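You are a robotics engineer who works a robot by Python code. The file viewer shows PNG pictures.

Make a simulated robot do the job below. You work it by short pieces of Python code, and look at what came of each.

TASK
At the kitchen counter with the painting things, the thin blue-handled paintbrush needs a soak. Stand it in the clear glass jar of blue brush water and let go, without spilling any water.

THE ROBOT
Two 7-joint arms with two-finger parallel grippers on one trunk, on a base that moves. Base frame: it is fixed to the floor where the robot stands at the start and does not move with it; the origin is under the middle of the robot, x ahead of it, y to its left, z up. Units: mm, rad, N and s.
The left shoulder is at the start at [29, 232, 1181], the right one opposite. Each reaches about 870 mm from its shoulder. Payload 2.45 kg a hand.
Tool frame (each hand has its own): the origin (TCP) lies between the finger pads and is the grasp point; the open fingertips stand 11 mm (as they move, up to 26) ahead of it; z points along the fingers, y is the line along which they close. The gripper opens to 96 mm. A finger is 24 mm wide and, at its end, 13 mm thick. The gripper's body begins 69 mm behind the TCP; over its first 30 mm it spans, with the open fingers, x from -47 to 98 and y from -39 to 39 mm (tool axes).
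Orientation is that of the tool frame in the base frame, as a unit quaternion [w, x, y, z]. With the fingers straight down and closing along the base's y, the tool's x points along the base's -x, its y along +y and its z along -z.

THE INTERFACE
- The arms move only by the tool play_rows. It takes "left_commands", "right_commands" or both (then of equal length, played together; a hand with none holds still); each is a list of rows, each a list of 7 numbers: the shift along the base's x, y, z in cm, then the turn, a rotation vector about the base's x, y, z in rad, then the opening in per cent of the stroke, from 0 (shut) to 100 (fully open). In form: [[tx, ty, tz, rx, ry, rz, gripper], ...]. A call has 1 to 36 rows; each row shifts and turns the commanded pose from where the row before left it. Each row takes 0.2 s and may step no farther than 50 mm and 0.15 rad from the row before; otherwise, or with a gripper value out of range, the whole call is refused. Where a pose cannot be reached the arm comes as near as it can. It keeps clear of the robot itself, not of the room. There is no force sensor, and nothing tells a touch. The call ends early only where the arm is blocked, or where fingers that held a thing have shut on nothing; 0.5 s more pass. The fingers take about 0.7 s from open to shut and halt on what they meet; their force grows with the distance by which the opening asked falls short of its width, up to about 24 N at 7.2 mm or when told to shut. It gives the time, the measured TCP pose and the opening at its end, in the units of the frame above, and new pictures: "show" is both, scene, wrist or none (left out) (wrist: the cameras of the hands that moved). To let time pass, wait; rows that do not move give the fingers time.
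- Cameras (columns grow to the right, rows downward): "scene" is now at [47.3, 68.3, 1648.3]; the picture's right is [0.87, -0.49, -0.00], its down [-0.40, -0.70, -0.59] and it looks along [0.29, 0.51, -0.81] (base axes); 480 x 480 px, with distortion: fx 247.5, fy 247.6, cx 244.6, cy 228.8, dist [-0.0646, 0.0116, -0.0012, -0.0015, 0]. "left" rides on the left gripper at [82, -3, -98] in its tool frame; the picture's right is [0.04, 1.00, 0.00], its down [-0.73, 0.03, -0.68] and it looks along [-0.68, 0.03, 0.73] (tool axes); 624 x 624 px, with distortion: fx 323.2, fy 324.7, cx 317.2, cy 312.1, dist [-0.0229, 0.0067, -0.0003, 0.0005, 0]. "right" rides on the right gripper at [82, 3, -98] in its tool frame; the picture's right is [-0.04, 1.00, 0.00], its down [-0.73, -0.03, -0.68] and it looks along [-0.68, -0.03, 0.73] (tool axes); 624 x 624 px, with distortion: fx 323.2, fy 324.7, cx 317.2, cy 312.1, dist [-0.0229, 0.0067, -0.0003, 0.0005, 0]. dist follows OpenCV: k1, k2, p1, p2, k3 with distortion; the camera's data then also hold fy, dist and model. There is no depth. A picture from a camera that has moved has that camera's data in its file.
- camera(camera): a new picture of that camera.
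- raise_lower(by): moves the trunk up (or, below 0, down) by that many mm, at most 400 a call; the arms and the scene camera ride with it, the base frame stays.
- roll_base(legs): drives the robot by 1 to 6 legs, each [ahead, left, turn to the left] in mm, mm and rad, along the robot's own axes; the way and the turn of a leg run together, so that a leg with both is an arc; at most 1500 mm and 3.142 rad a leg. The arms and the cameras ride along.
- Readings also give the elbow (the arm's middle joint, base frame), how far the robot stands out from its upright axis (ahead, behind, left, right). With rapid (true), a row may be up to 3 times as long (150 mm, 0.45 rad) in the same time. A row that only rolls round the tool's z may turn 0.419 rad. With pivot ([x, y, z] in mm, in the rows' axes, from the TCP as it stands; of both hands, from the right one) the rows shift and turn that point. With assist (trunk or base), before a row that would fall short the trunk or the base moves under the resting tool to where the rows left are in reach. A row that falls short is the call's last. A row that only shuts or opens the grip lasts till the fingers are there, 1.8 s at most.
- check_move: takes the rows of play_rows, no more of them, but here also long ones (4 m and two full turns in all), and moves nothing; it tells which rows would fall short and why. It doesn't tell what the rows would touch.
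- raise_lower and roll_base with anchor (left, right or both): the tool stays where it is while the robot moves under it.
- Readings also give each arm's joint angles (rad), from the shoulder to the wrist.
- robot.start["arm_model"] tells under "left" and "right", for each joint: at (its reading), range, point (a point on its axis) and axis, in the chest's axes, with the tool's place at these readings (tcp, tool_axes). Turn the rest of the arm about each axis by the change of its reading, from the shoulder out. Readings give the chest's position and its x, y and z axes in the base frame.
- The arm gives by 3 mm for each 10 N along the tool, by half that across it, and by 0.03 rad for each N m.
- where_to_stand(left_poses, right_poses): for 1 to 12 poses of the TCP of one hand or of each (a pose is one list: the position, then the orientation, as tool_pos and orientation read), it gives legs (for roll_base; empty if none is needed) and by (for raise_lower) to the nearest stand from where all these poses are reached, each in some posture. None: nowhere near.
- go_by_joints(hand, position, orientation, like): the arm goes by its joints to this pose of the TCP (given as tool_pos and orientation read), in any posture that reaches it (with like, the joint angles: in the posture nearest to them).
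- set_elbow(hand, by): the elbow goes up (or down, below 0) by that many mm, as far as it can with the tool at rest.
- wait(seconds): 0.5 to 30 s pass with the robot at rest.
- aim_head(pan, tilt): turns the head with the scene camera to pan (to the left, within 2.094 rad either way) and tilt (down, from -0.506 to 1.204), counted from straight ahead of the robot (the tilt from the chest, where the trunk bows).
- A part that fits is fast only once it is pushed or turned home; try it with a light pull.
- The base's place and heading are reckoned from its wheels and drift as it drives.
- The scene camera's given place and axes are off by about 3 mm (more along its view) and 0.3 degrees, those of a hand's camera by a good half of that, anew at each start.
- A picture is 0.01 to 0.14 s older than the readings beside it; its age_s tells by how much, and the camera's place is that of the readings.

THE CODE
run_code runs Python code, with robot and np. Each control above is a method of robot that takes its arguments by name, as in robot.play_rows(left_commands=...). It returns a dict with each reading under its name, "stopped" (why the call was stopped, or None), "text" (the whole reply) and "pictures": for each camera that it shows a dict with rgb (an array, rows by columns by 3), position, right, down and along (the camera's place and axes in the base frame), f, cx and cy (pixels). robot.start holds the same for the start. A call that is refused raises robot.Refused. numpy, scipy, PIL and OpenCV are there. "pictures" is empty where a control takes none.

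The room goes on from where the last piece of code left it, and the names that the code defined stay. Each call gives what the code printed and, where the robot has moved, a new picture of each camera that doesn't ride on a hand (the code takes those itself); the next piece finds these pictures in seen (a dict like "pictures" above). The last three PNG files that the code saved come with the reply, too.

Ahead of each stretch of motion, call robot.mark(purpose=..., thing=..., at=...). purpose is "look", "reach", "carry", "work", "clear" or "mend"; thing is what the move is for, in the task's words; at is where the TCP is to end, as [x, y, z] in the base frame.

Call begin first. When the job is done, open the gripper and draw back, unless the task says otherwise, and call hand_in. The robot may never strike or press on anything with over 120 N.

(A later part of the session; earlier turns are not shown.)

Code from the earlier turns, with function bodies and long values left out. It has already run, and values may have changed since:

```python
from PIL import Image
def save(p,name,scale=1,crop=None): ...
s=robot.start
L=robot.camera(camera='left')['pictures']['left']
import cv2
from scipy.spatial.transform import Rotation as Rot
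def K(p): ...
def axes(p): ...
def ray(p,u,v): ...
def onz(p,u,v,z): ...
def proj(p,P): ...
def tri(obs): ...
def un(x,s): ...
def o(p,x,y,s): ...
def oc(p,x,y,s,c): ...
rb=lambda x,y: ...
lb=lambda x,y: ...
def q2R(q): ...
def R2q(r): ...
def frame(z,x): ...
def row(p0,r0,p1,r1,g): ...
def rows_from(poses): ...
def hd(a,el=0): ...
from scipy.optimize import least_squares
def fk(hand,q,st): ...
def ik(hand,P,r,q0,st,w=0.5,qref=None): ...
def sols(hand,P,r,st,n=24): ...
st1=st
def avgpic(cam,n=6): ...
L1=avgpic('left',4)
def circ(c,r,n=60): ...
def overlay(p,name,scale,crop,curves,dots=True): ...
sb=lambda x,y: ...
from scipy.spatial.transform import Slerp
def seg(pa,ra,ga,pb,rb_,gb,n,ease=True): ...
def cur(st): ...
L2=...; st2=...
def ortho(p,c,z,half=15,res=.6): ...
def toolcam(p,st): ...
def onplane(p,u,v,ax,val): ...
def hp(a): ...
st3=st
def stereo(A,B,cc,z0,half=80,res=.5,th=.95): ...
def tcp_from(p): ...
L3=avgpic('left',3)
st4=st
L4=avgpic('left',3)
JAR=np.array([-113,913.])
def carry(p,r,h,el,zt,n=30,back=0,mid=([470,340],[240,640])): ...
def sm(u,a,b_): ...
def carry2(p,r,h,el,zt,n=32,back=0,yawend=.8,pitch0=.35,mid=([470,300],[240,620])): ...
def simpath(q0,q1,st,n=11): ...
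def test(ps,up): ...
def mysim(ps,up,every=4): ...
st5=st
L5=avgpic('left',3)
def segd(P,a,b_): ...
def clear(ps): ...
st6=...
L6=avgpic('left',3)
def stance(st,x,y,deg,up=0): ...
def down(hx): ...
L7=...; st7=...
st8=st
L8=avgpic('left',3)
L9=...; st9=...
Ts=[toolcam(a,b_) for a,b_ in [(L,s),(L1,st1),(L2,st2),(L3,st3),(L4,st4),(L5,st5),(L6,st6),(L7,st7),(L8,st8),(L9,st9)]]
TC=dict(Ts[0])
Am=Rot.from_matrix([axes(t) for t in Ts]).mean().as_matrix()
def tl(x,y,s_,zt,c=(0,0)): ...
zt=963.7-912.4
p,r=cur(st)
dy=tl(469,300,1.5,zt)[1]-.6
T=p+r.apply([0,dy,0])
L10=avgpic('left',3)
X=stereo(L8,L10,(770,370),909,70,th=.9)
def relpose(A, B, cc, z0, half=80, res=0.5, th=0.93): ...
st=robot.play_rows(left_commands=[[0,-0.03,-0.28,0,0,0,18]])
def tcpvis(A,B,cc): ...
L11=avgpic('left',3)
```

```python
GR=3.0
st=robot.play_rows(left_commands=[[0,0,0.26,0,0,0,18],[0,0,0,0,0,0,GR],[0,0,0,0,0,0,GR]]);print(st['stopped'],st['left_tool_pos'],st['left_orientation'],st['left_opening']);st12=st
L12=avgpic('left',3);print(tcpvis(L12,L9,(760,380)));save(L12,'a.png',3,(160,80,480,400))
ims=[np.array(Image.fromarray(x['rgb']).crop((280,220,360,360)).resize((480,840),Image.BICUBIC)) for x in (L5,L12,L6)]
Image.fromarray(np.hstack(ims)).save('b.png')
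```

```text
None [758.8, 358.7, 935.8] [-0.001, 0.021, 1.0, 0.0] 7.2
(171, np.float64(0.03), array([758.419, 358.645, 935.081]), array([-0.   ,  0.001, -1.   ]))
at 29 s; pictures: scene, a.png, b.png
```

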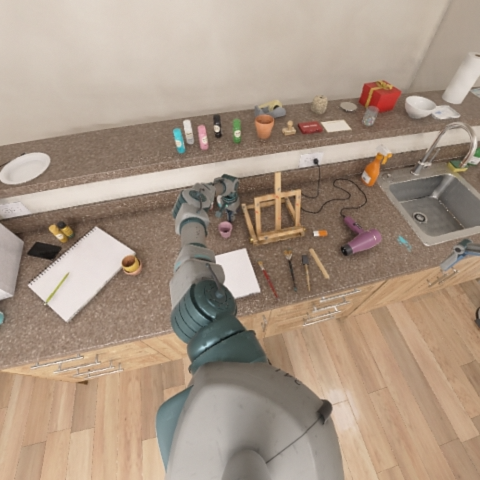

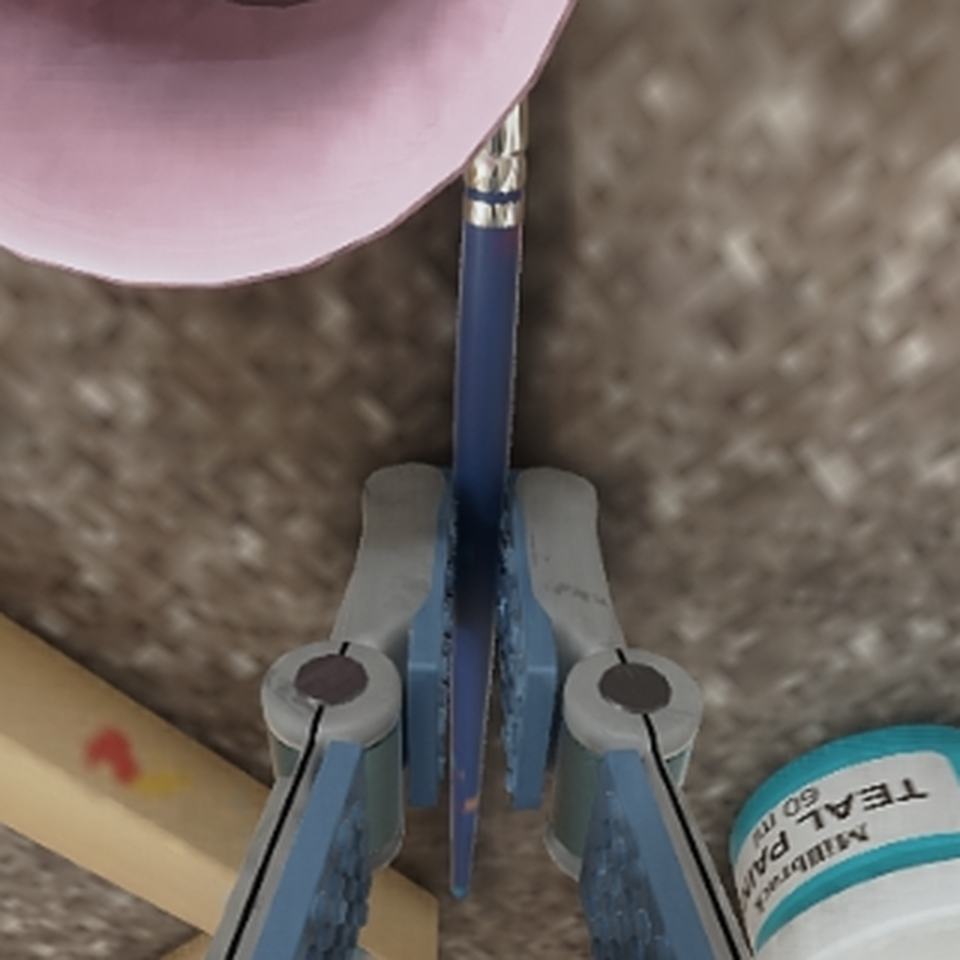

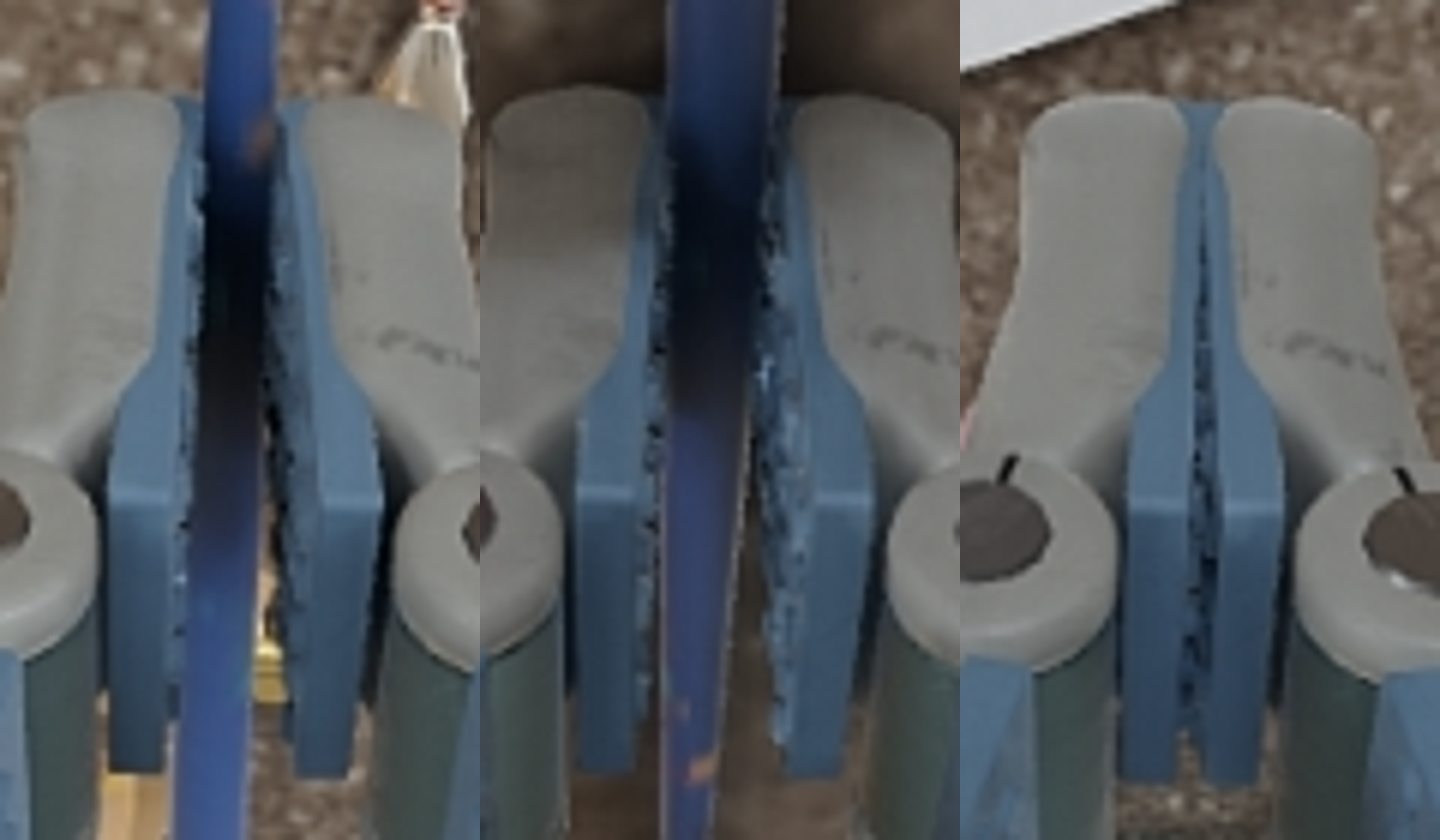

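```python
bot=onz(*o(L2,734,322,1.5),909);print(bot,[onz(*o(L2,747,338,1.5),z) for z in (919,922,925)])
print(tri([o(L2,747,338,1.5),o(L1,499,7,1.5)]),tri([o(L2,884,665,1.5),o(L6,624,281,1.5)]),tri([o(L2,554,624,1.5),o(L7,208,240,1.5),o(L1,426,361,1.5)]))
p,r=cur(st);nC=hd(44.7);Ec=np.array([535,326,0.]);S_=Ec-31*nC
def spl(W,rots,n,g,rk):
    W=np.array(W,float);d=np.r_[0,np.cumsum(np.linalg.norm(np.diff(W,axis=0),axis=1)**.7)]
    from scipy.interpolate import PchipInterpolator
    cs=PchipInterpolator(d/d[-1],W);t=np.linspace(0,1,n+1);t=.6*t+.4*(3*t**2-2*t**3);sl=Slerp([0,1],Rot.concatenate(rots))
    return [(cs(u),sl(sm(u,*rk)),g) for u in t]
ps=spl([p,p+[0,13,13],p+[-10,24,55],p+[-70,20,70],[570,340,1004],[S_[0],S_[1],966]],[r,down(224.7)],24,GR,(.4,.92))
for P,rr_,g in ps[::2]: print(P.round(),'tip',(P+rr_.apply([90,0,23])).round(),'end',(P+rr_.apply([-90,0,23])).round())
c=robot.check_move(left_commands=rows_from(ps));print(c['text'])
```

```text
[490.538  80.867 909.   ] [array([490.074,  82.763, 919.   ]), array([490.845,  80.475, 922.   ]), array([491.615,  78.187, 925.   ])]
(array([490.5,  81.4, 920.7]), [0.0, 0.0]) (array([453.9, 399.8, 924.1]), [0.9, 0.9]) (array([634.3, 225.3, 922. ]), [0.3, 0.7, 0.5])
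[759. 359. 936.] tip [669. 362. 913.] end [849. 355. 913.]
[759. 368. 944.] tip [669. 372. 921.] end [849. 365. 921.]
[758. 376. 960.] tip [668. 380. 937.] end [848. 372. 937.]
[752. 382. 985.] tip [662. 386. 962.] end [842. 378. 962.]
[737. 382. 998.] tip [647. 386. 975.] end [827. 378. 974.]
[ 703.  380. 1005.] tip [613. 384. 982.] end [793. 376. 982.]
[ 669.  375. 1006.] tip [579. 368. 983.] end [758. 382. 983.]
[ 630.  364. 1005.] tip [543. 342. 983.] end [717. 387. 982.]
[ 593.  350. 1005.] tip [512. 312. 982.] end [675. 389. 982.]
[ 564.  337. 1003.] tip [490. 286. 980.] end [638. 389. 980.]
[542. 325. 994.] tip [475. 265. 971.] end [609. 385. 971.]
[525. 314. 979.] tip [461. 250. 956.] end [589. 377. 956.]
[513. 304. 966.] tip [449. 241. 943.] end [577. 368. 943.]
every row is in reach
at 29 s; pictures: scene
```

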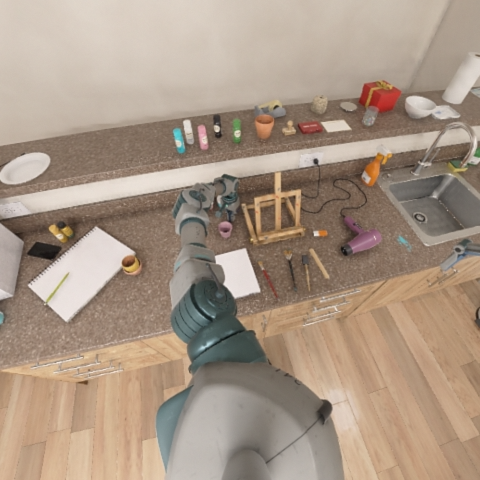

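```python
robot.mark(purpose='mend',thing='thin blue-handled paintbrush',at=[float(S_[0]),float(S_[1]),949.])
st=robot.play_rows(left_commands=rows_from(ps));print(st['text']);st13=st
L13=avgpic('left',3);save(L13,'a.png',1.5);save(L13,'b.png',3,(160,80,480,400))
```

```text
time: 34.6
left_tool_pos: [511.5, 308.0, 964.7]
left_orientation: [0.0, -0.378, 0.926, 0.001]
left_opening: 7.2
left_joint angles: [0.764, 1.915, -1.717, 2.016, 1.374, -0.641, 1.522]
left_elbow: [353.1, 407.6, 1430.8]
right_tool_pos: [412.4, -293.0, 1514.0]
right_orientation: [-0.001, 0.278, 0.96, 0.0]
right_opening: 96.2
right_joint angles: [2.173, 0.187, -1.311, 1.347, -1.019, 2.011, -1.775]
right_elbow: [191.2, -476.3, 1573.2]
left joints allow a turn about the tool's z of: [4.538, -1.396]
trunk travel left (down, up): [-539.0, 28.0]
robot x, y, heading: [85.5, -91.5, -0.566]
stands out: [431.0, 301.0, 639.0, 335.0]
chest position: [89.9, -91.2, 1371.4]
chest axes: [[0.844, -0.5363, -0.0027], [0.5363, 0.844, -0.0034], [0.0041, 0.0014, 1.0]]
head pan, tilt: [1.054, 0.937]
at 35 s; pictures: scene, a.png, b.png
```

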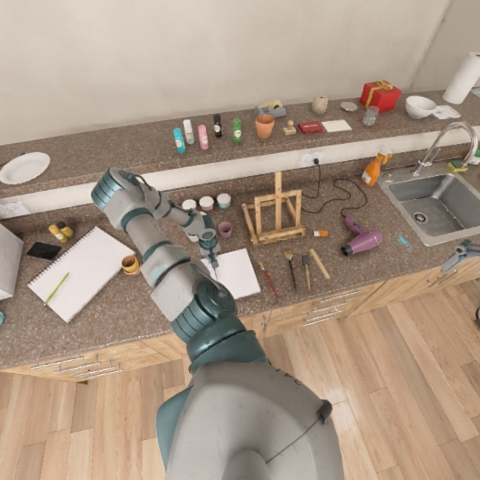

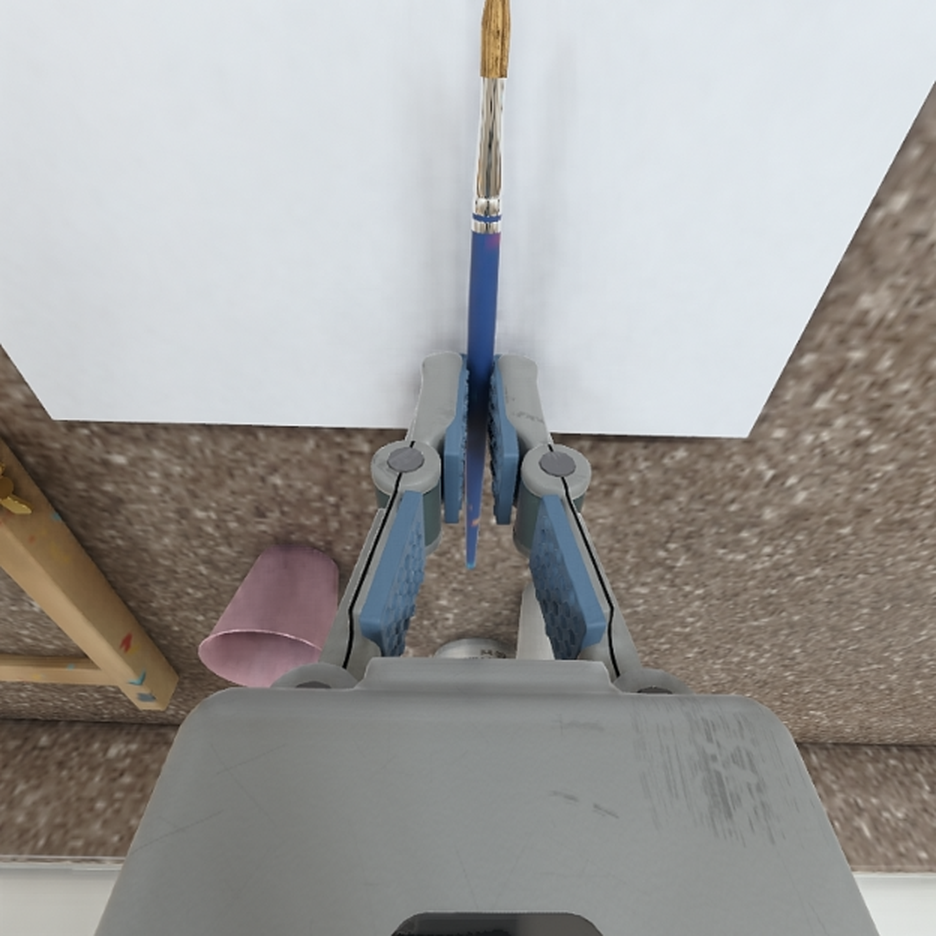

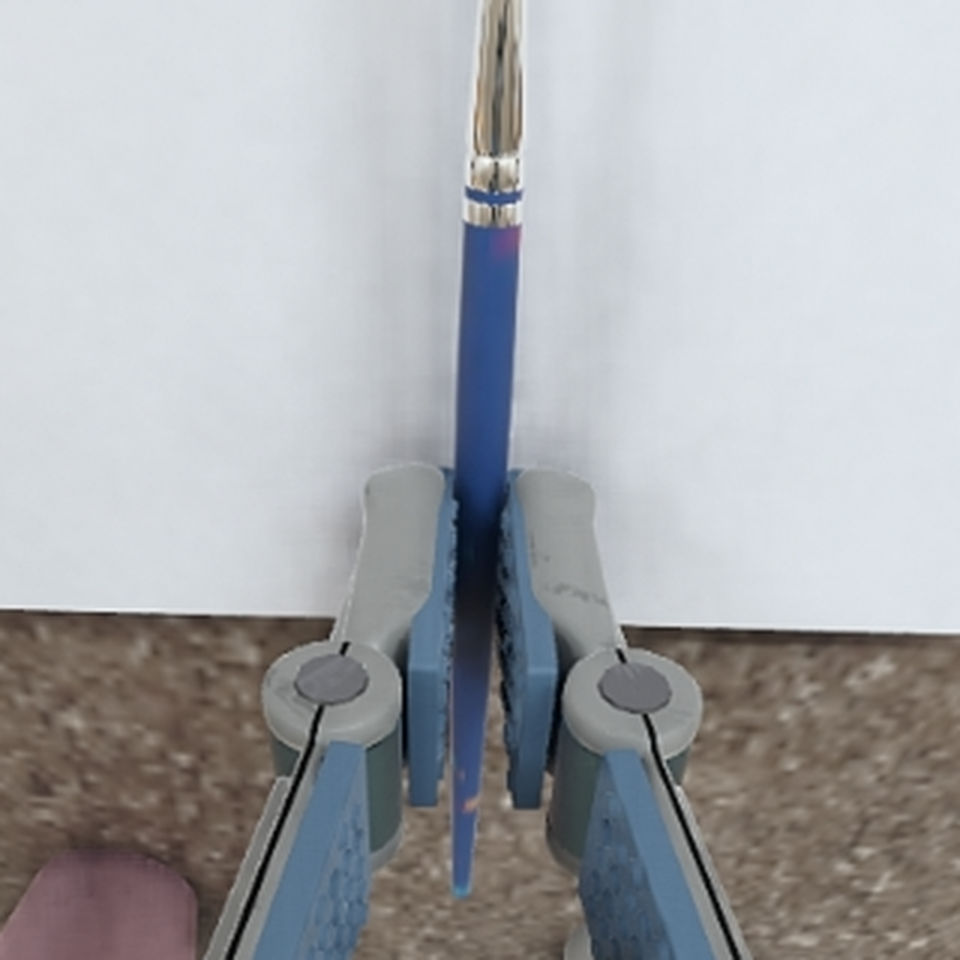

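```python
for zt in (39,43,47):
    a=tl(52,419,1.5,zt);b_=tl(747,437,1.5,zt);print(zt,a,b_,np.linalg.norm(a-b_))
print('end',tl(471,569,1.5,22),'ferrule',tl(486,232,1.5,20),'bristle start',tl(494,77,1.5,21))
p,r=cur(st)
edge=(tl(52,419,1.5,43)[0]+tl(747,437,1.5,43)[0])/2;end=tl(471,569,1.5,22)[0];over=edge-end;print(over)
T=p+nC*(58-over);T[2]=948.0
ps=seg(p,r,GR,T,r,GR,3)+[(T,r,GR),(T,r,13),(T+[0,0,2],r,20)]
st=robot.play_rows(left_commands=rows_from(ps));print(st['stopped'],st['left_tool_pos'],st['left_opening']);st14=st
L14=avgpic('left',3);save(L14,'a.png',1.5)
```

```text
39 [ -26.935 -150.123   39.   ] [-25.246 100.442  39.   ] 250.5707051028505
43 [ -30.115 -154.419   43.   ] [-28.378 103.462  43.   ] 257.8866380985542
47 [ -33.296 -158.714   47.   ] [-31.509 106.482  47.   ] 265.2025710942578
end [-86.041   1.655  22.   ] ferrule [46.497  0.724 20.   ] bristle start [74.48   0.766 21.   ]
56.794977207989575
None [512.4, 307.0, 948.1] 19.4
at 36 s; pictures: scene, a.png
```

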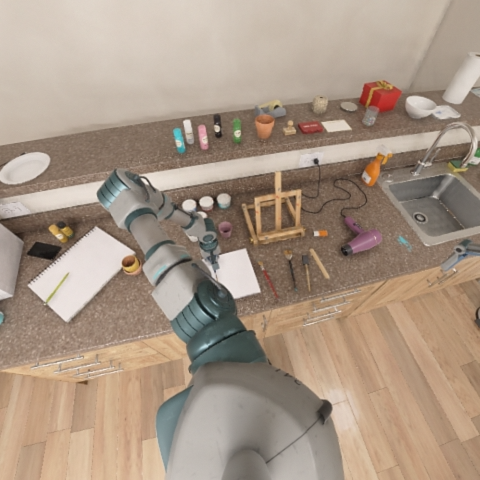

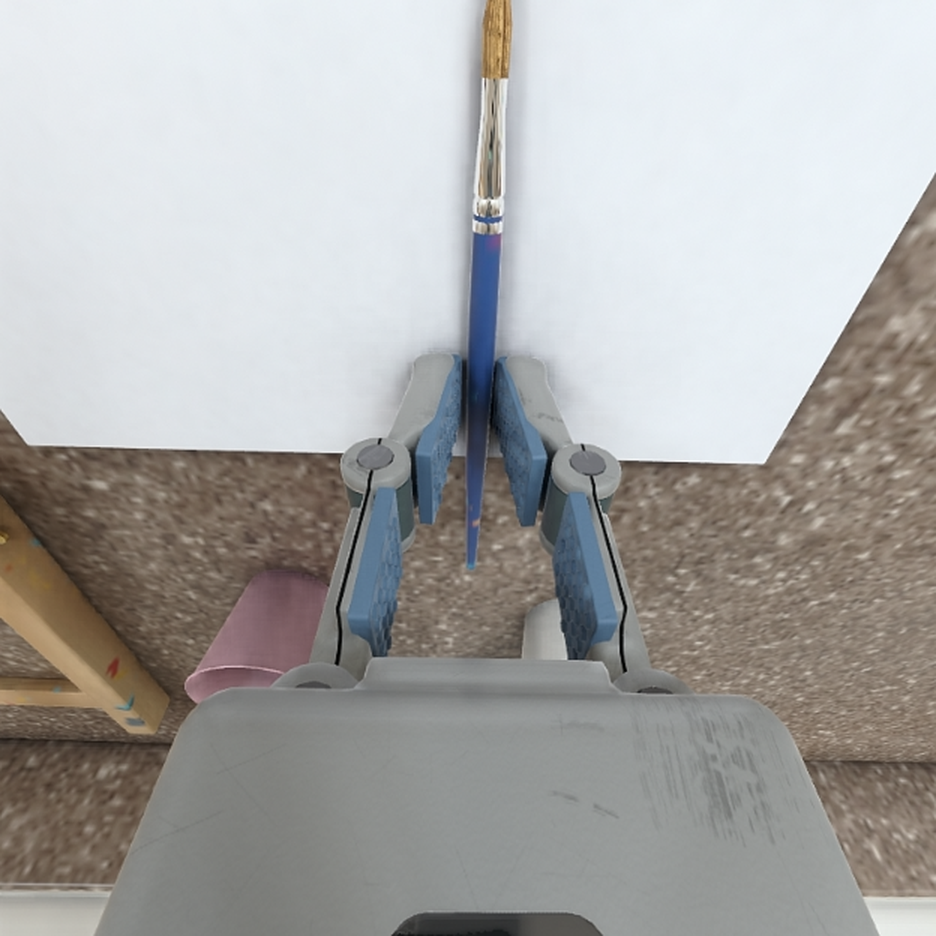

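```python
a=tl(27,445,1.5,25.5);b_=tl(766,464,1.5,25.5);print(a,b_,np.linalg.norm(a-b_),'end',tl(471,569,1.5,22))
p,r=cur(st);AL=8
rN=frame(hd(224.7,-90+AL),hd(224.7))
Gp=p+r.apply([-50,0.5,0]);Gp[2]=927.5           # point on the brush axis
T=Gp-rN.apply([0,0,12]);print(T)
ps=spl([p,p+[0,0,7],p+nC*35+[0,0,7],T+[0,0,8],T],[r,rN],9,20,(.2,.85))
for P,rr_,g in ps: print(r.inv().apply(P+rr_.apply([12,0,25.5])-p).round(1))
c=robot.check_move(left_commands=rows_from(ps));print(c['text'])
if 'every row' in c['text']:
    robot.mark(purpose='mend',thing='thin blue-handled paintbrush',at=[float(v) for v in T])
    st=robot.play_rows(left_commands=rows_from(ps));print(st['stopped'],st['left_tool_pos'],st['left_opening'],st['left_joint angles']);st15=st
    L15=avgpic('left',3);save(L15,'a.png',1.5)
```

```text
[ -27.649 -150.333   25.5  ] [-26.192 101.95   25.5  ] 252.28697994227232 end [-86.041   1.655  22.   ]
[548.954 343.522 939.383]
[12.  -0.  25.5]
[12.   0.  20.3]
[11.3  0.  18.5]
[ 3.7  0.  18.3]
[-9.  0. 18.]
[-20.6   0.1  17.5]
[-29.9   0.2  19.2]
[-35.9   0.3  23.3]
[-36.2   0.3  27.7]
[-36.2   0.3  32.4]
every row is in reach
None [549.6, 343.5, 939.1] 19.4 [0.806, 1.798, -1.754, 1.672, 1.895, -0.702, 0.986]
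at 39 s; pictures: scene, a.png
```

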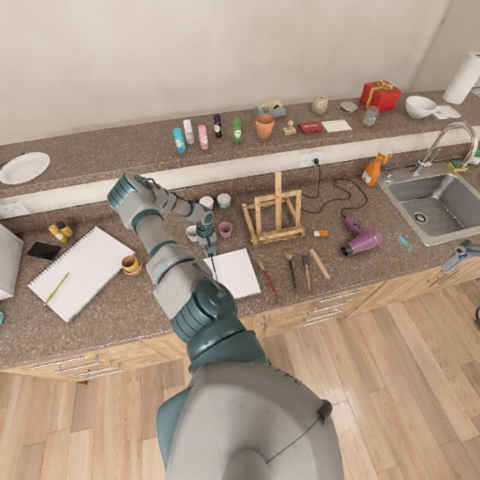

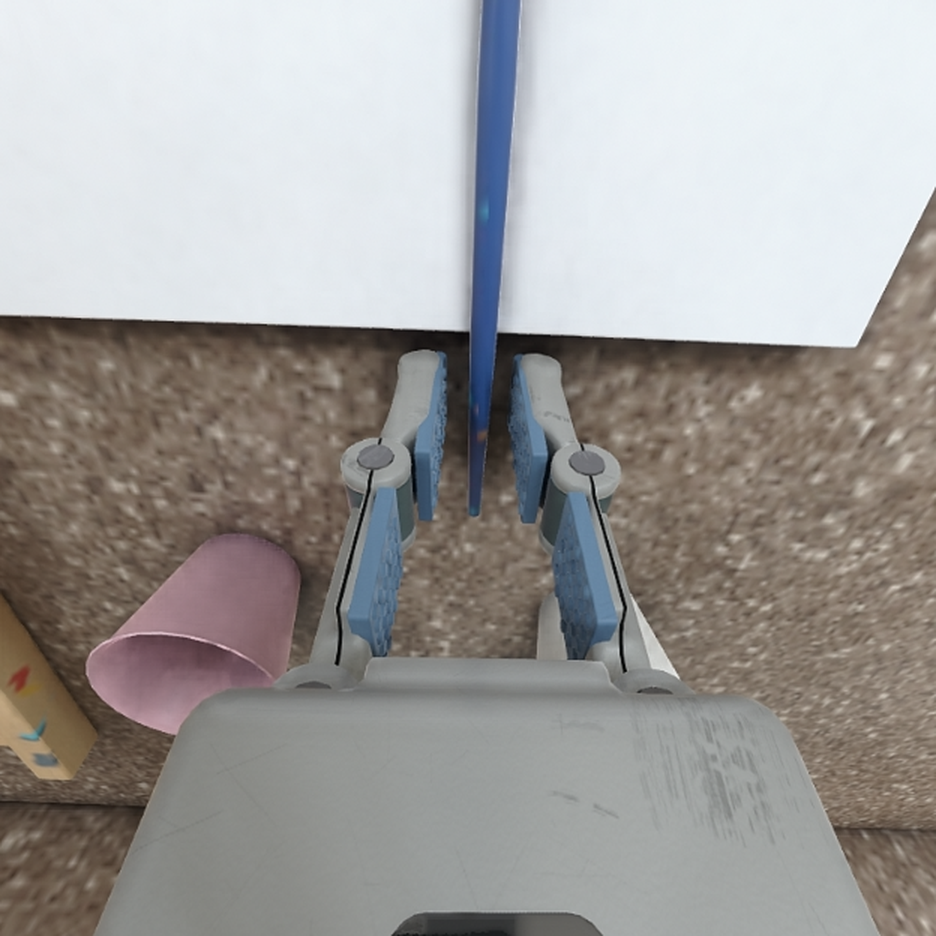

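```python
st=robot.play_rows(left_commands=[[0,0,0,0,0,0,13],[0,0,0,0,0,0,0]]);print(st['stopped'],st['left_tool_pos'],st['left_opening']);st16=st
L16=avgpic('left',3);save(L16,'a.png',3,(160,80,480,400))
p,r=cur(st);bx,by,bh=st['robot x, y, heading']
BD=np.array([np.cos(np.radians(AL)),0,np.sin(np.radians(AL))]);GPt=np.array([0,0,12.]);TIP=GPt+143*BD
def ride(P,rr_,S0,S1):
    Rz=Rot.from_euler('z',S1[2]-S0[2]);return Rz.apply(np.array(P)-[S0[0],S0[1],0])+[S1[0],S1[1],0],Rz*rr_
def jarpose(h,lean,zg,off=0):
    rJ=frame(hd(h,-AL-lean),[0,0,-1]);return np.r_[JAR,zg]+hd(h)*off-rJ.apply(GPt),rJ
S0=(bx,by,bh)
for S1 in [(-20,5,0),(40,-60,0.0),(-20,5,.3),(40,-60,.35)]:
    P1,r1=ride(p+[0,0,130],r,S0,S1);x=r1.apply([1,0,0]);print(S1,P1.round(),np.degrees(np.arctan2(x[1],x[0]))%360)
    for h in (105,120,135):
        Pj,rj=jarpose(h,0,1205);Pk,rk=jarpose(h,15,1055,20)
        ps=[(p,r,0),(p+[0,0,130],r,0)]+[(*ride(a,b_,S1,S0),0) for a,b_,g in seg(P1,r1,0,Pj,rj,0,16)[1:]+seg(Pj,rj,0,Pk,rk,0,6)[1:]]
        print('  ',h,robot.check_move(left_commands=rows_from(ps))['text'][:200])
```

```text
None [548.7, 343.6, 940.7] 5.0
(-20, 5, 0) [ 138.  621. 1071.] 257.3366819959304
   105 every row is in reach
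   120 every row is in reach
   135 every row is in reach
(40, -60, 0.0) [ 198.  556. 1071.] 257.3366819959304
   105 every row is in reach
   120 every row is in reach
   135 every row is in reach
(-20, 5, 0.3) [ -51.  640. 1071.] 274.5254158498551
   105 every row is in reach
   120 every row is in reach
   135 every row is in reach
(40, -60, 0.35) [ -23.  572. 1071.] 277.3902048255092
   105 every row is in reach
   120 every row is in reach
   135 every row is in reach
at 40 s; pictures: scene, a.png
```

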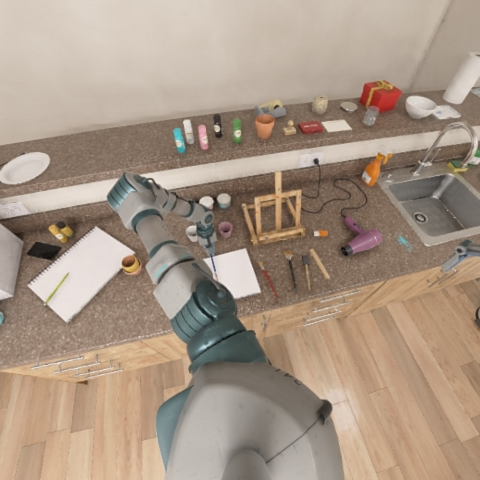

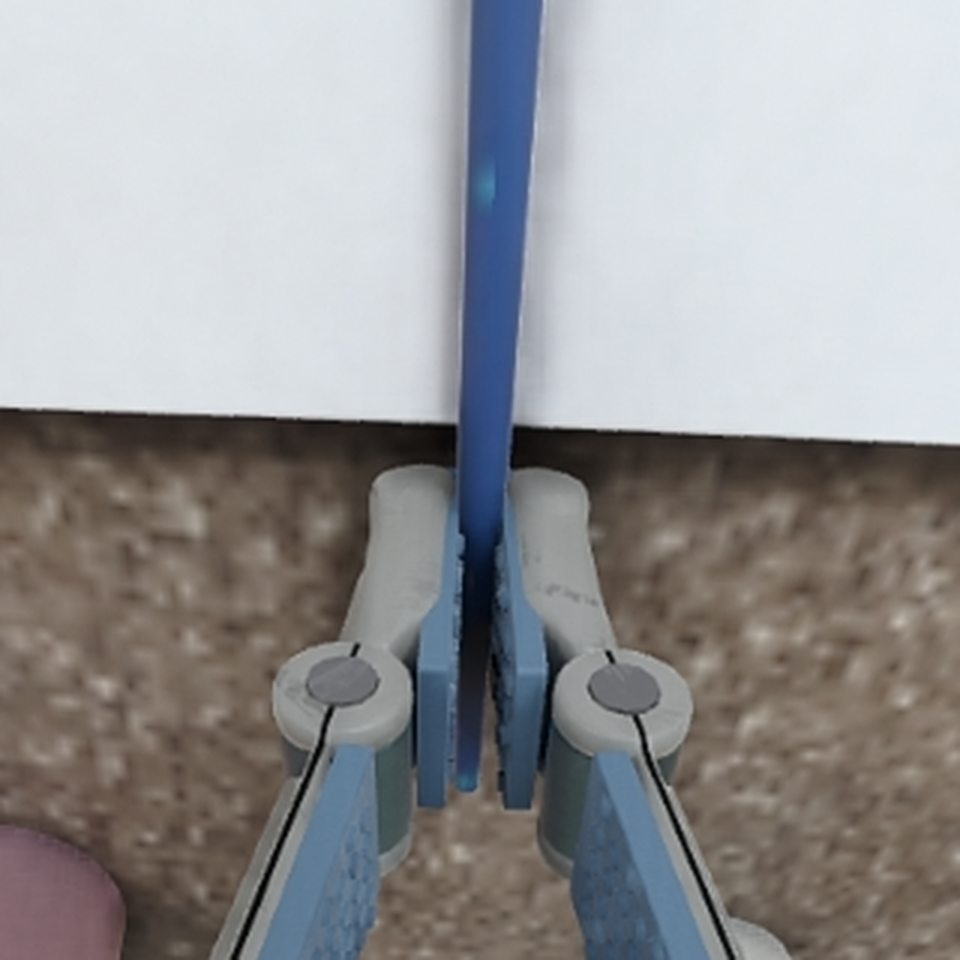

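```python
robot.mark(purpose='carry',thing='thin blue-handled paintbrush',at=[-117.,920.,1058.])
p,r=cur(st)
st=robot.play_rows(left_commands=rows_from(seg(p,r,0,p+[-20,15,135],r,0,7)));print(st['stopped'],st['left_tool_pos'],st['left_opening'])
L17=avgpic('left',2)
if st['stopped'] is None and st['left_opening']>3:
    st=robot.roll_base(legs=[[-122,64,0.616]]);print(st['text'])
st18=st;L18=avgpic('left',2);sc18=avgpic('scene')
ims=[np.array(Image.fromarray(x['rgb']).crop((260,0,390,360)).resize((390,1080),Image.BICUBIC)) for x in (L16,L17,L18)]
Image.fromarray(np.hstack(ims)).save('a.png')
uv=proj(sc18,[-113,913,970])[0].round().astype(int);cr=(uv[0]-30,uv[1]-30,uv[0]+30,uv[1]+30)
overlay(sc18,'b.png',16,cr,[circ([-113,913,909],38),circ([-113,913,1026],37)])
```

```text
None [530.5, 357.6, 1076.3] 5.0
time: 44.1
left_tool_pos: [72.2, 627.3, 1076.6]
left_orientation: [-0.052, -0.649, 0.758, -0.045]
left_opening: 5.0
left_joint angles: [0.855, 2.124, -1.538, 1.892, 1.915, -0.979, 0.969]
left_elbow: [-152.4, 533.8, 1474.3]
right_tool_pos: [363.3, 34.4, 1513.8]
right_orientation: [-0.002, -0.034, 0.999, 0.001]
right_opening: 96.2
right_joint angles: [2.171, 0.187, -1.312, 1.349, -1.021, 2.009, -1.773]
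right_elbow: [297.7, -242.6, 1573.3]
trunk travel left (down, up): [-539.0, 27.0]
robot x, y, heading: [-16.8, -0.7, 0.071]
stands out: [430.0, 297.0, 700.0, 335.0]
chest position: [-15.6, 4.1, 1371.3]
chest axes: [[0.9976, 0.0688, -0.0023], [-0.0688, 0.9976, -0.0035], [0.0021, 0.0036, 1.0]]
head pan, tilt: [1.054, 0.937]
at 44 s; pictures: scene, a.png, b.png
```

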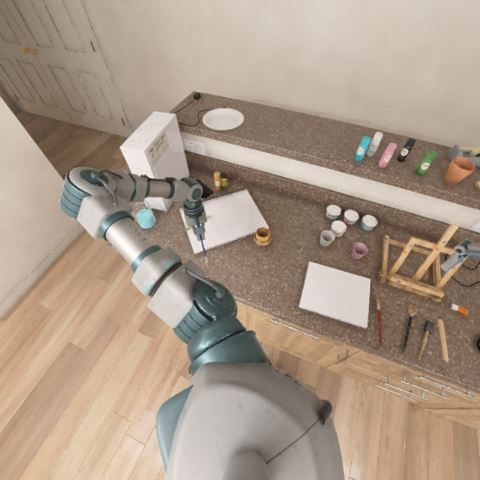

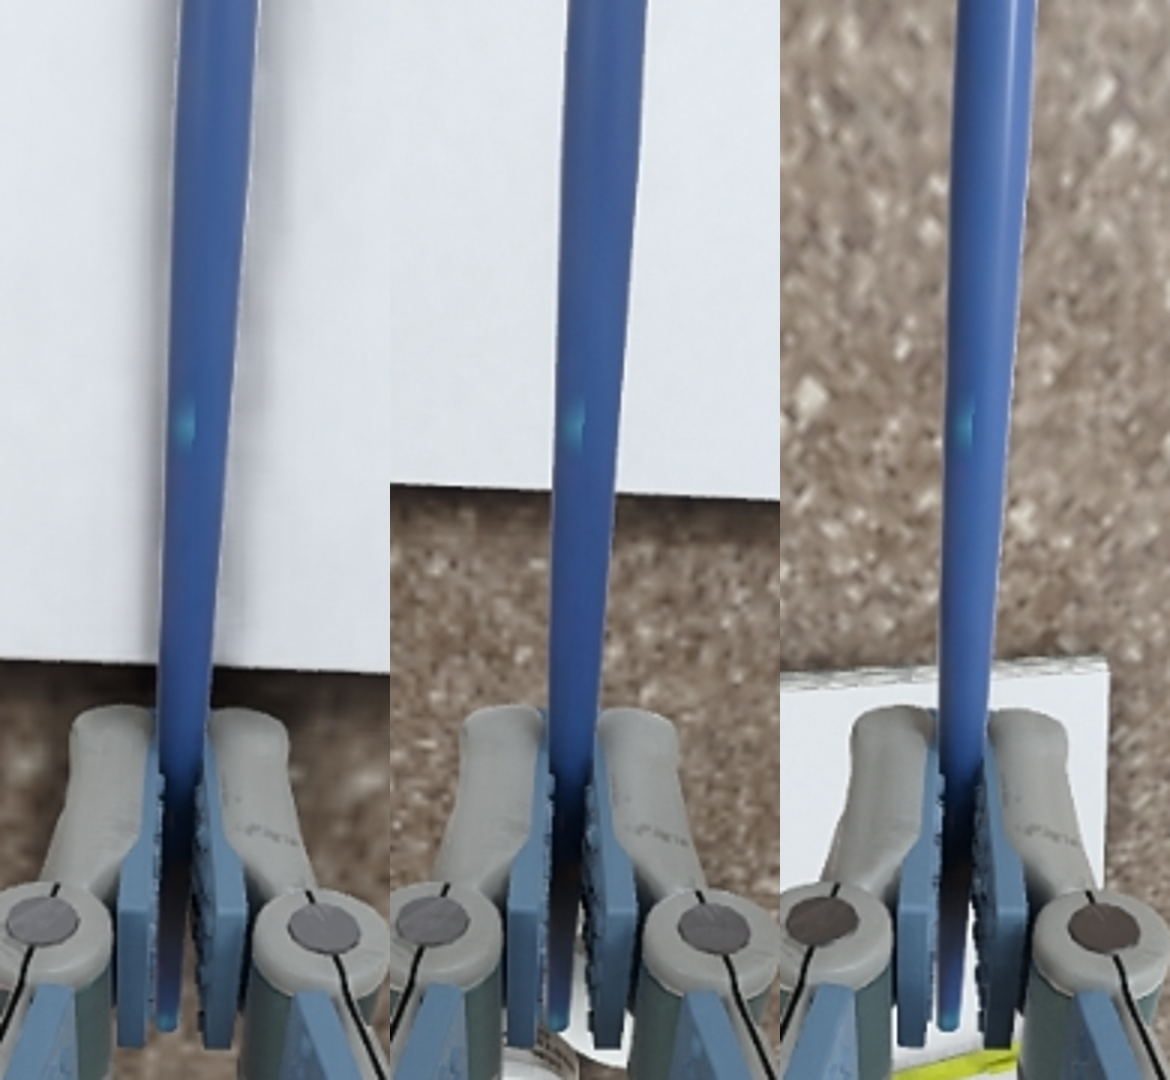

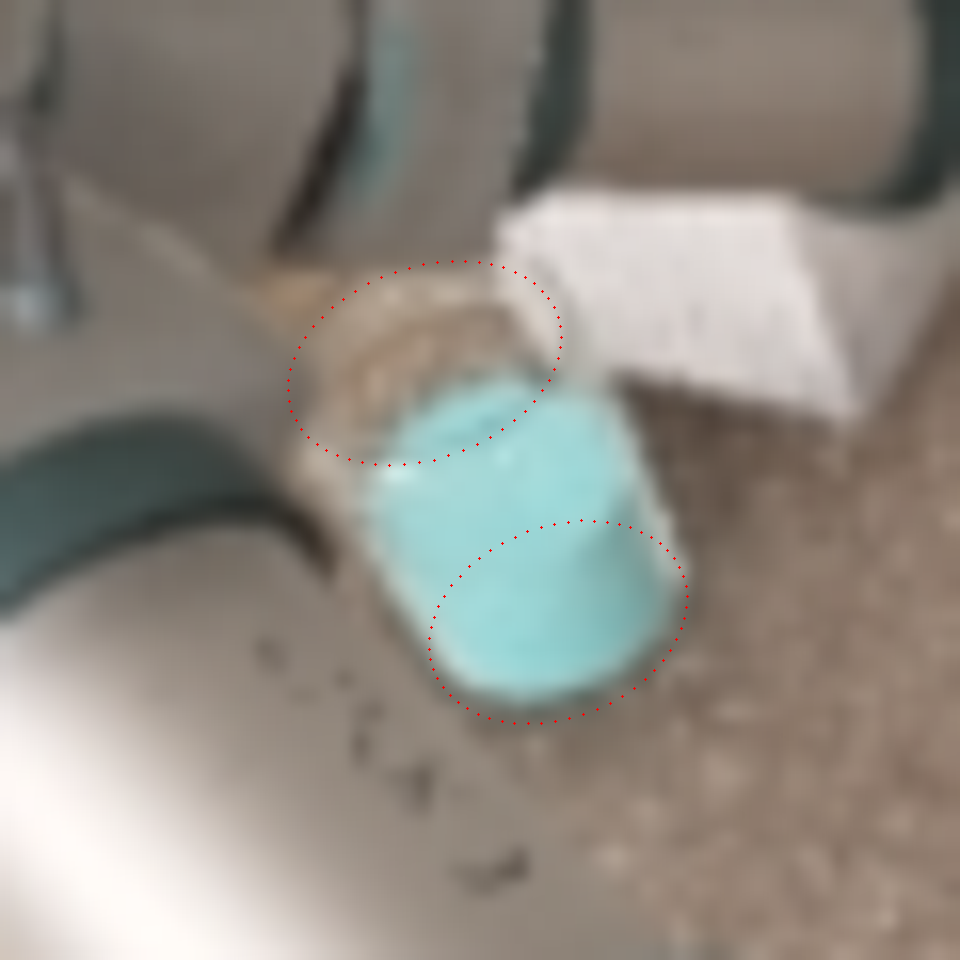

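```python
JAR=np.array([-112,916.]);H=120
p,r=cur(st);Pj,rj=jarpose(H,0,1200)
ps=spl([p,[0,735,1165],[-60,825,1198],Pj],[r,rj],18,0,(0,1))
body=np.array([TIP,[-37,0,7],[0,16,26],[0,-16,26],[0,30,-10],[0,-30,-10]]+[[x,y,z] for x in(-47,98) for y in(-45,45) for z in(-69,-150)],float)
print(clear(ps))
for i,(P,rr_,g) in enumerate(ps):
    print(i,P.round(),'tip',(P+rr_.apply(TIP)).round(),proj(TC,rr_.inv().apply(np.array([[*JAR,909],[*JAR,1026]])-P)).round().ravel())
Pk,rk=jarpose(H,15,1055,20)
print(robot.check_move(left_commands=rows_from(ps+seg(Pj,rj,0,Pk,rk,0,6)[1:]))['text']);rows=np.array(rows_from(ps));print(np.linalg.norm(rows[:,:3],axis=1).max(),np.linalg.norm(rows[:,3:6],axis=1).max())
save(L18,'a.png',1.5)
```

```text
(66, 713, 1051)
0 [  72.  627. 1077.] tip [  50.  484. 1064.] [482. 401. 531. 493.]
1 [  66.  637. 1087.] tip [  45.  494. 1070.] [470. 383. 513. 469.]
2 [  58.  648. 1099.] tip [  39.  506. 1076.] [455. 360. 493. 441.]
3 [  49.  661. 1111.] tip [  33.  521. 1080.] [439. 334. 471. 410.]
4 [  40.  676. 1124.] tip [  27.  537. 1083.] [421. 305. 450. 377.]
5 [  29.  691. 1137.] tip [  19.  557. 1083.] [404. 271. 428. 342.]
6 [  18.  708. 1149.] tip [  12.  580. 1081.] [387. 233. 408. 305.]
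7 [   6.  726. 1160.] tip [   3.  606. 1078.] [371. 190. 390. 266.]
8 [  -6.  744. 1169.] tip [  -6.  635. 1073.] [356. 140. 373. 225.]
9 [ -18.  762. 1178.] tip [ -17.  667. 1069.] [342.  80. 357. 179.]
10 [ -31.  781. 1187.] tip [ -28.  701. 1066.] [329.   3. 343. 127.]
11 [ -44.  800. 1193.] tip [ -41.  736. 1063.] [317. -98. 331.  68.]
12 [ -56.  818. 1197.] tip [ -53.  770. 1060.] [ 308. -251.  322.    0.]
13 [ -66.  835. 1199.] tip [ -65.  802. 1058.] [ 300. -565.  317.  -78.]
14 [ -76.  852. 1200.] tip [ -77.  832. 1056.] [  286. -2053.   315.  -178.]
15 [ -85.  868. 1201.] tip [ -88.  858. 1056.] [   270. -29476.    318.   -321.]
16 [ -93.  882. 1201.] tip [ -97.  881. 1056.] [   160588. -11966747.       329.      -575.]
17 [-100.  895. 1202.] tip [-105.  901. 1057.] [ -407321. 13886872.      359.    -1207.]
18 [-106.  906. 1202.] tip [-112.  916. 1057.] [ -4138. 101538.    476.  -3428.]
every row is in reach
2.4187550187111215 0.13922451126969215
at 44 s; pictures: scene, a.png
```

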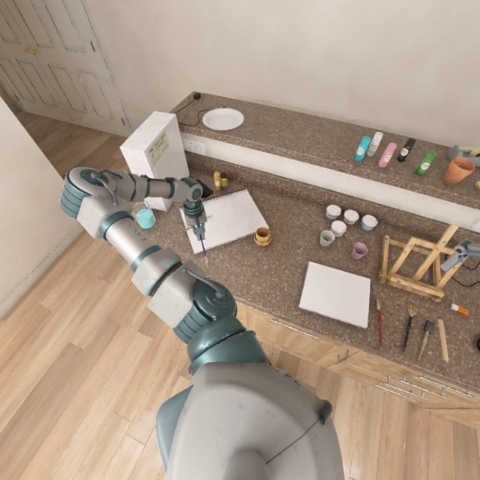

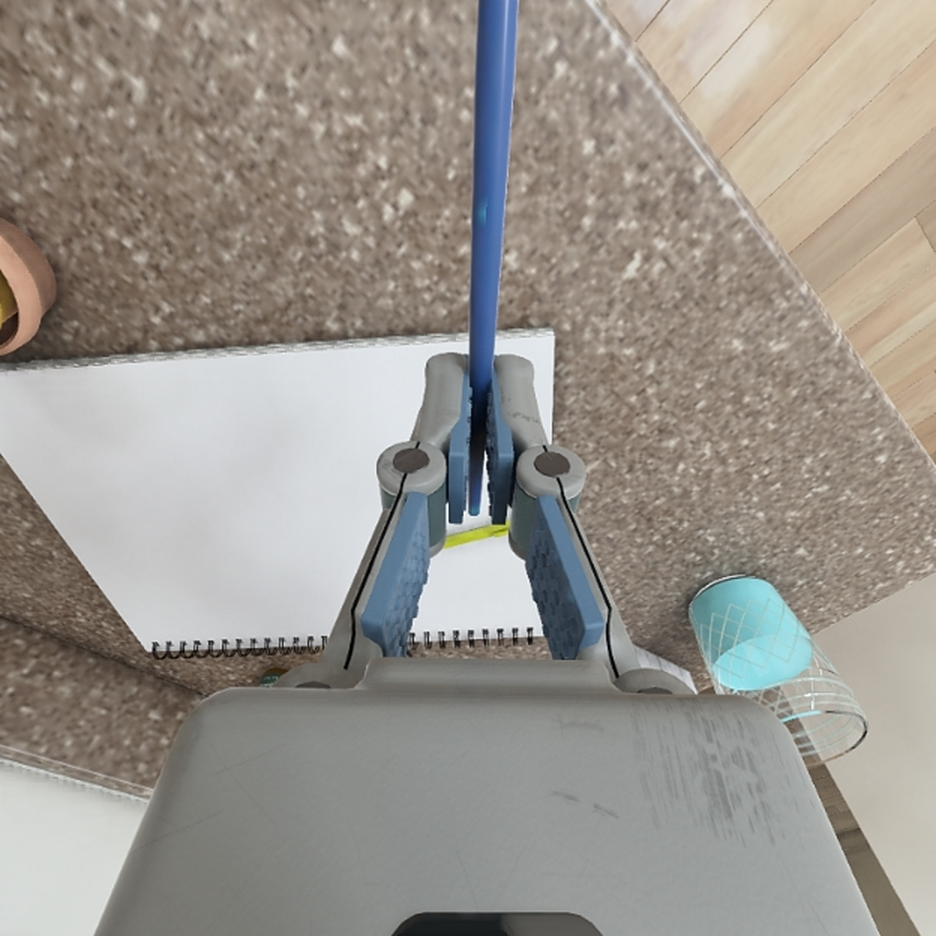

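```python
L18=avgpic('left',4)
overlay(L18,'a.png',7,(445,372,590,517),[circ([*JAR,909],38),circ([*JAR,1026],37),circ([*JAR,970],35)])
```

```text
at 44 s; pictures: a.png
```

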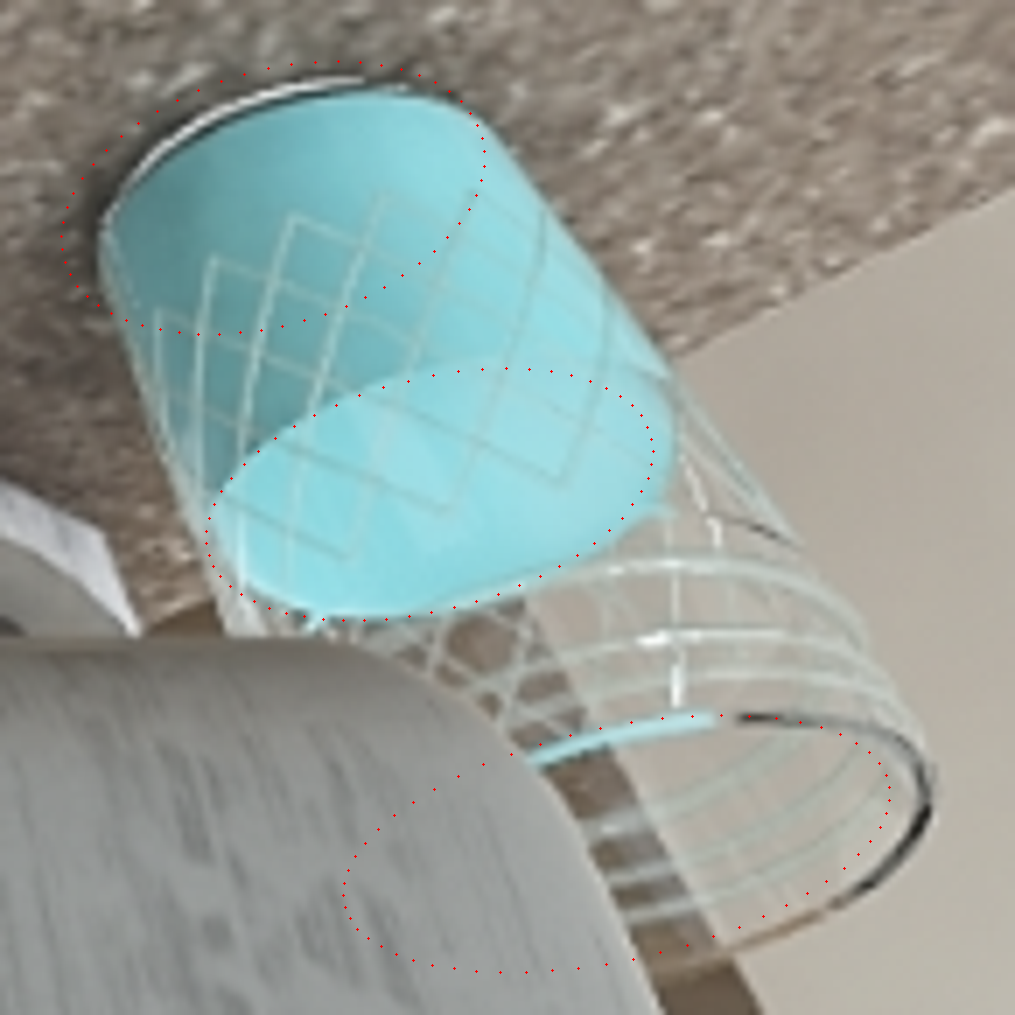

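```python
cj=(445,372)
base_=[(103,215),(150,150),(230,98),(340,74),(430,88)];water=[(214,540),(250,598),(370,620),(520,585),(630,522),(678,430),(300,425),(480,362)];rim=[(530,762),(620,731),(720,716),(850,722),(915,755),(928,810),(860,890),(730,948)]
def res(v):
    out=[]
    for pts_,z,rad in ((base_,910.5,v[2]),(water,v[3],v[4]),(rim,v[5],v[6])):
        out+=[np.linalg.norm(onz(*oc(L18,x,y,7,cj),z)[:2]-v[:2])-rad for x,y in pts_]
    return out
x=least_squares(res,[-115,916,37,970,35,1026,37]);print(x.x,np.abs(x.fun).max())
JAR=x.x[:2];RIM=x.x[5]
assert np.linalg.norm(JAR-[-114,916])<10
p,r=cur(st);Pj,rj=jarpose(H,0,RIM+143+28)
ps=spl([p,[0,735,1165],[-62,825,1196],Pj],[r,rj],20,0,(0,1));print(clear(ps))
st=robot.play_rows(left_commands=rows_from(ps));print(st['text']);st19=st
L19=avgpic('left',2);sc19=avgpic('scene');save(L19,'a.png',1.5)
p,r=cur(st);uv=proj(sc19,[*JAR,1060])[0].round().astype(int);cr=(uv[0]-60,uv[1]-60,uv[0]+60,uv[1]+60)
overlay(sc19,'b.png',8,cr,[circ([*JAR,RIM],37),[p+r.apply(TIP)]]);print(p+r.apply(TIP))
```

```text
[-114.563  914.652   34.349  970.001   35.946 1027.687   38.26 ] 1.5310771592102697
(68, 713, 1051)
time: 48.5
left_tool_pos: [-106.8, 905.5, 1200.7]
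left_orientation: [-0.327, 0.654, -0.378, -0.568]
left_opening: 5.0
left_joint angles: [0.712, 2.053, -1.74, 1.58, 0.401, -1.253, 2.464]
left_elbow: [-125.3, 546.3, 1470.7]
right_tool_pos: [363.4, 34.1, 1513.8]
right_orientation: [-0.002, -0.034, 0.999, 0.001]
right_opening: 96.2
right_joint angles: [2.171, 0.19, -1.311, 1.351, -1.021, 2.009, -1.775]
right_elbow: [298.5, -249.7, 1570.9]
left joints allow a turn about the tool's z of: [6.283, -2.094]
trunk travel left (down, up): [-539.0, 27.0]
robot x, y, heading: [-16.9, -0.8, 0.071]
stands out: [430.0, 298.0, 939.0, 335.0]
chest position: [-16.8, 6.5, 1370.3]
chest axes: [[0.9976, 0.0687, -0.0022], [-0.0687, 0.9976, -0.0041], [0.002, 0.0042, 1.0]]
head pan, tilt: [1.054, 0.937]
[-112.823  915.431 1056.008]
at 48 s; pictures: scene, a.png, b.png
```

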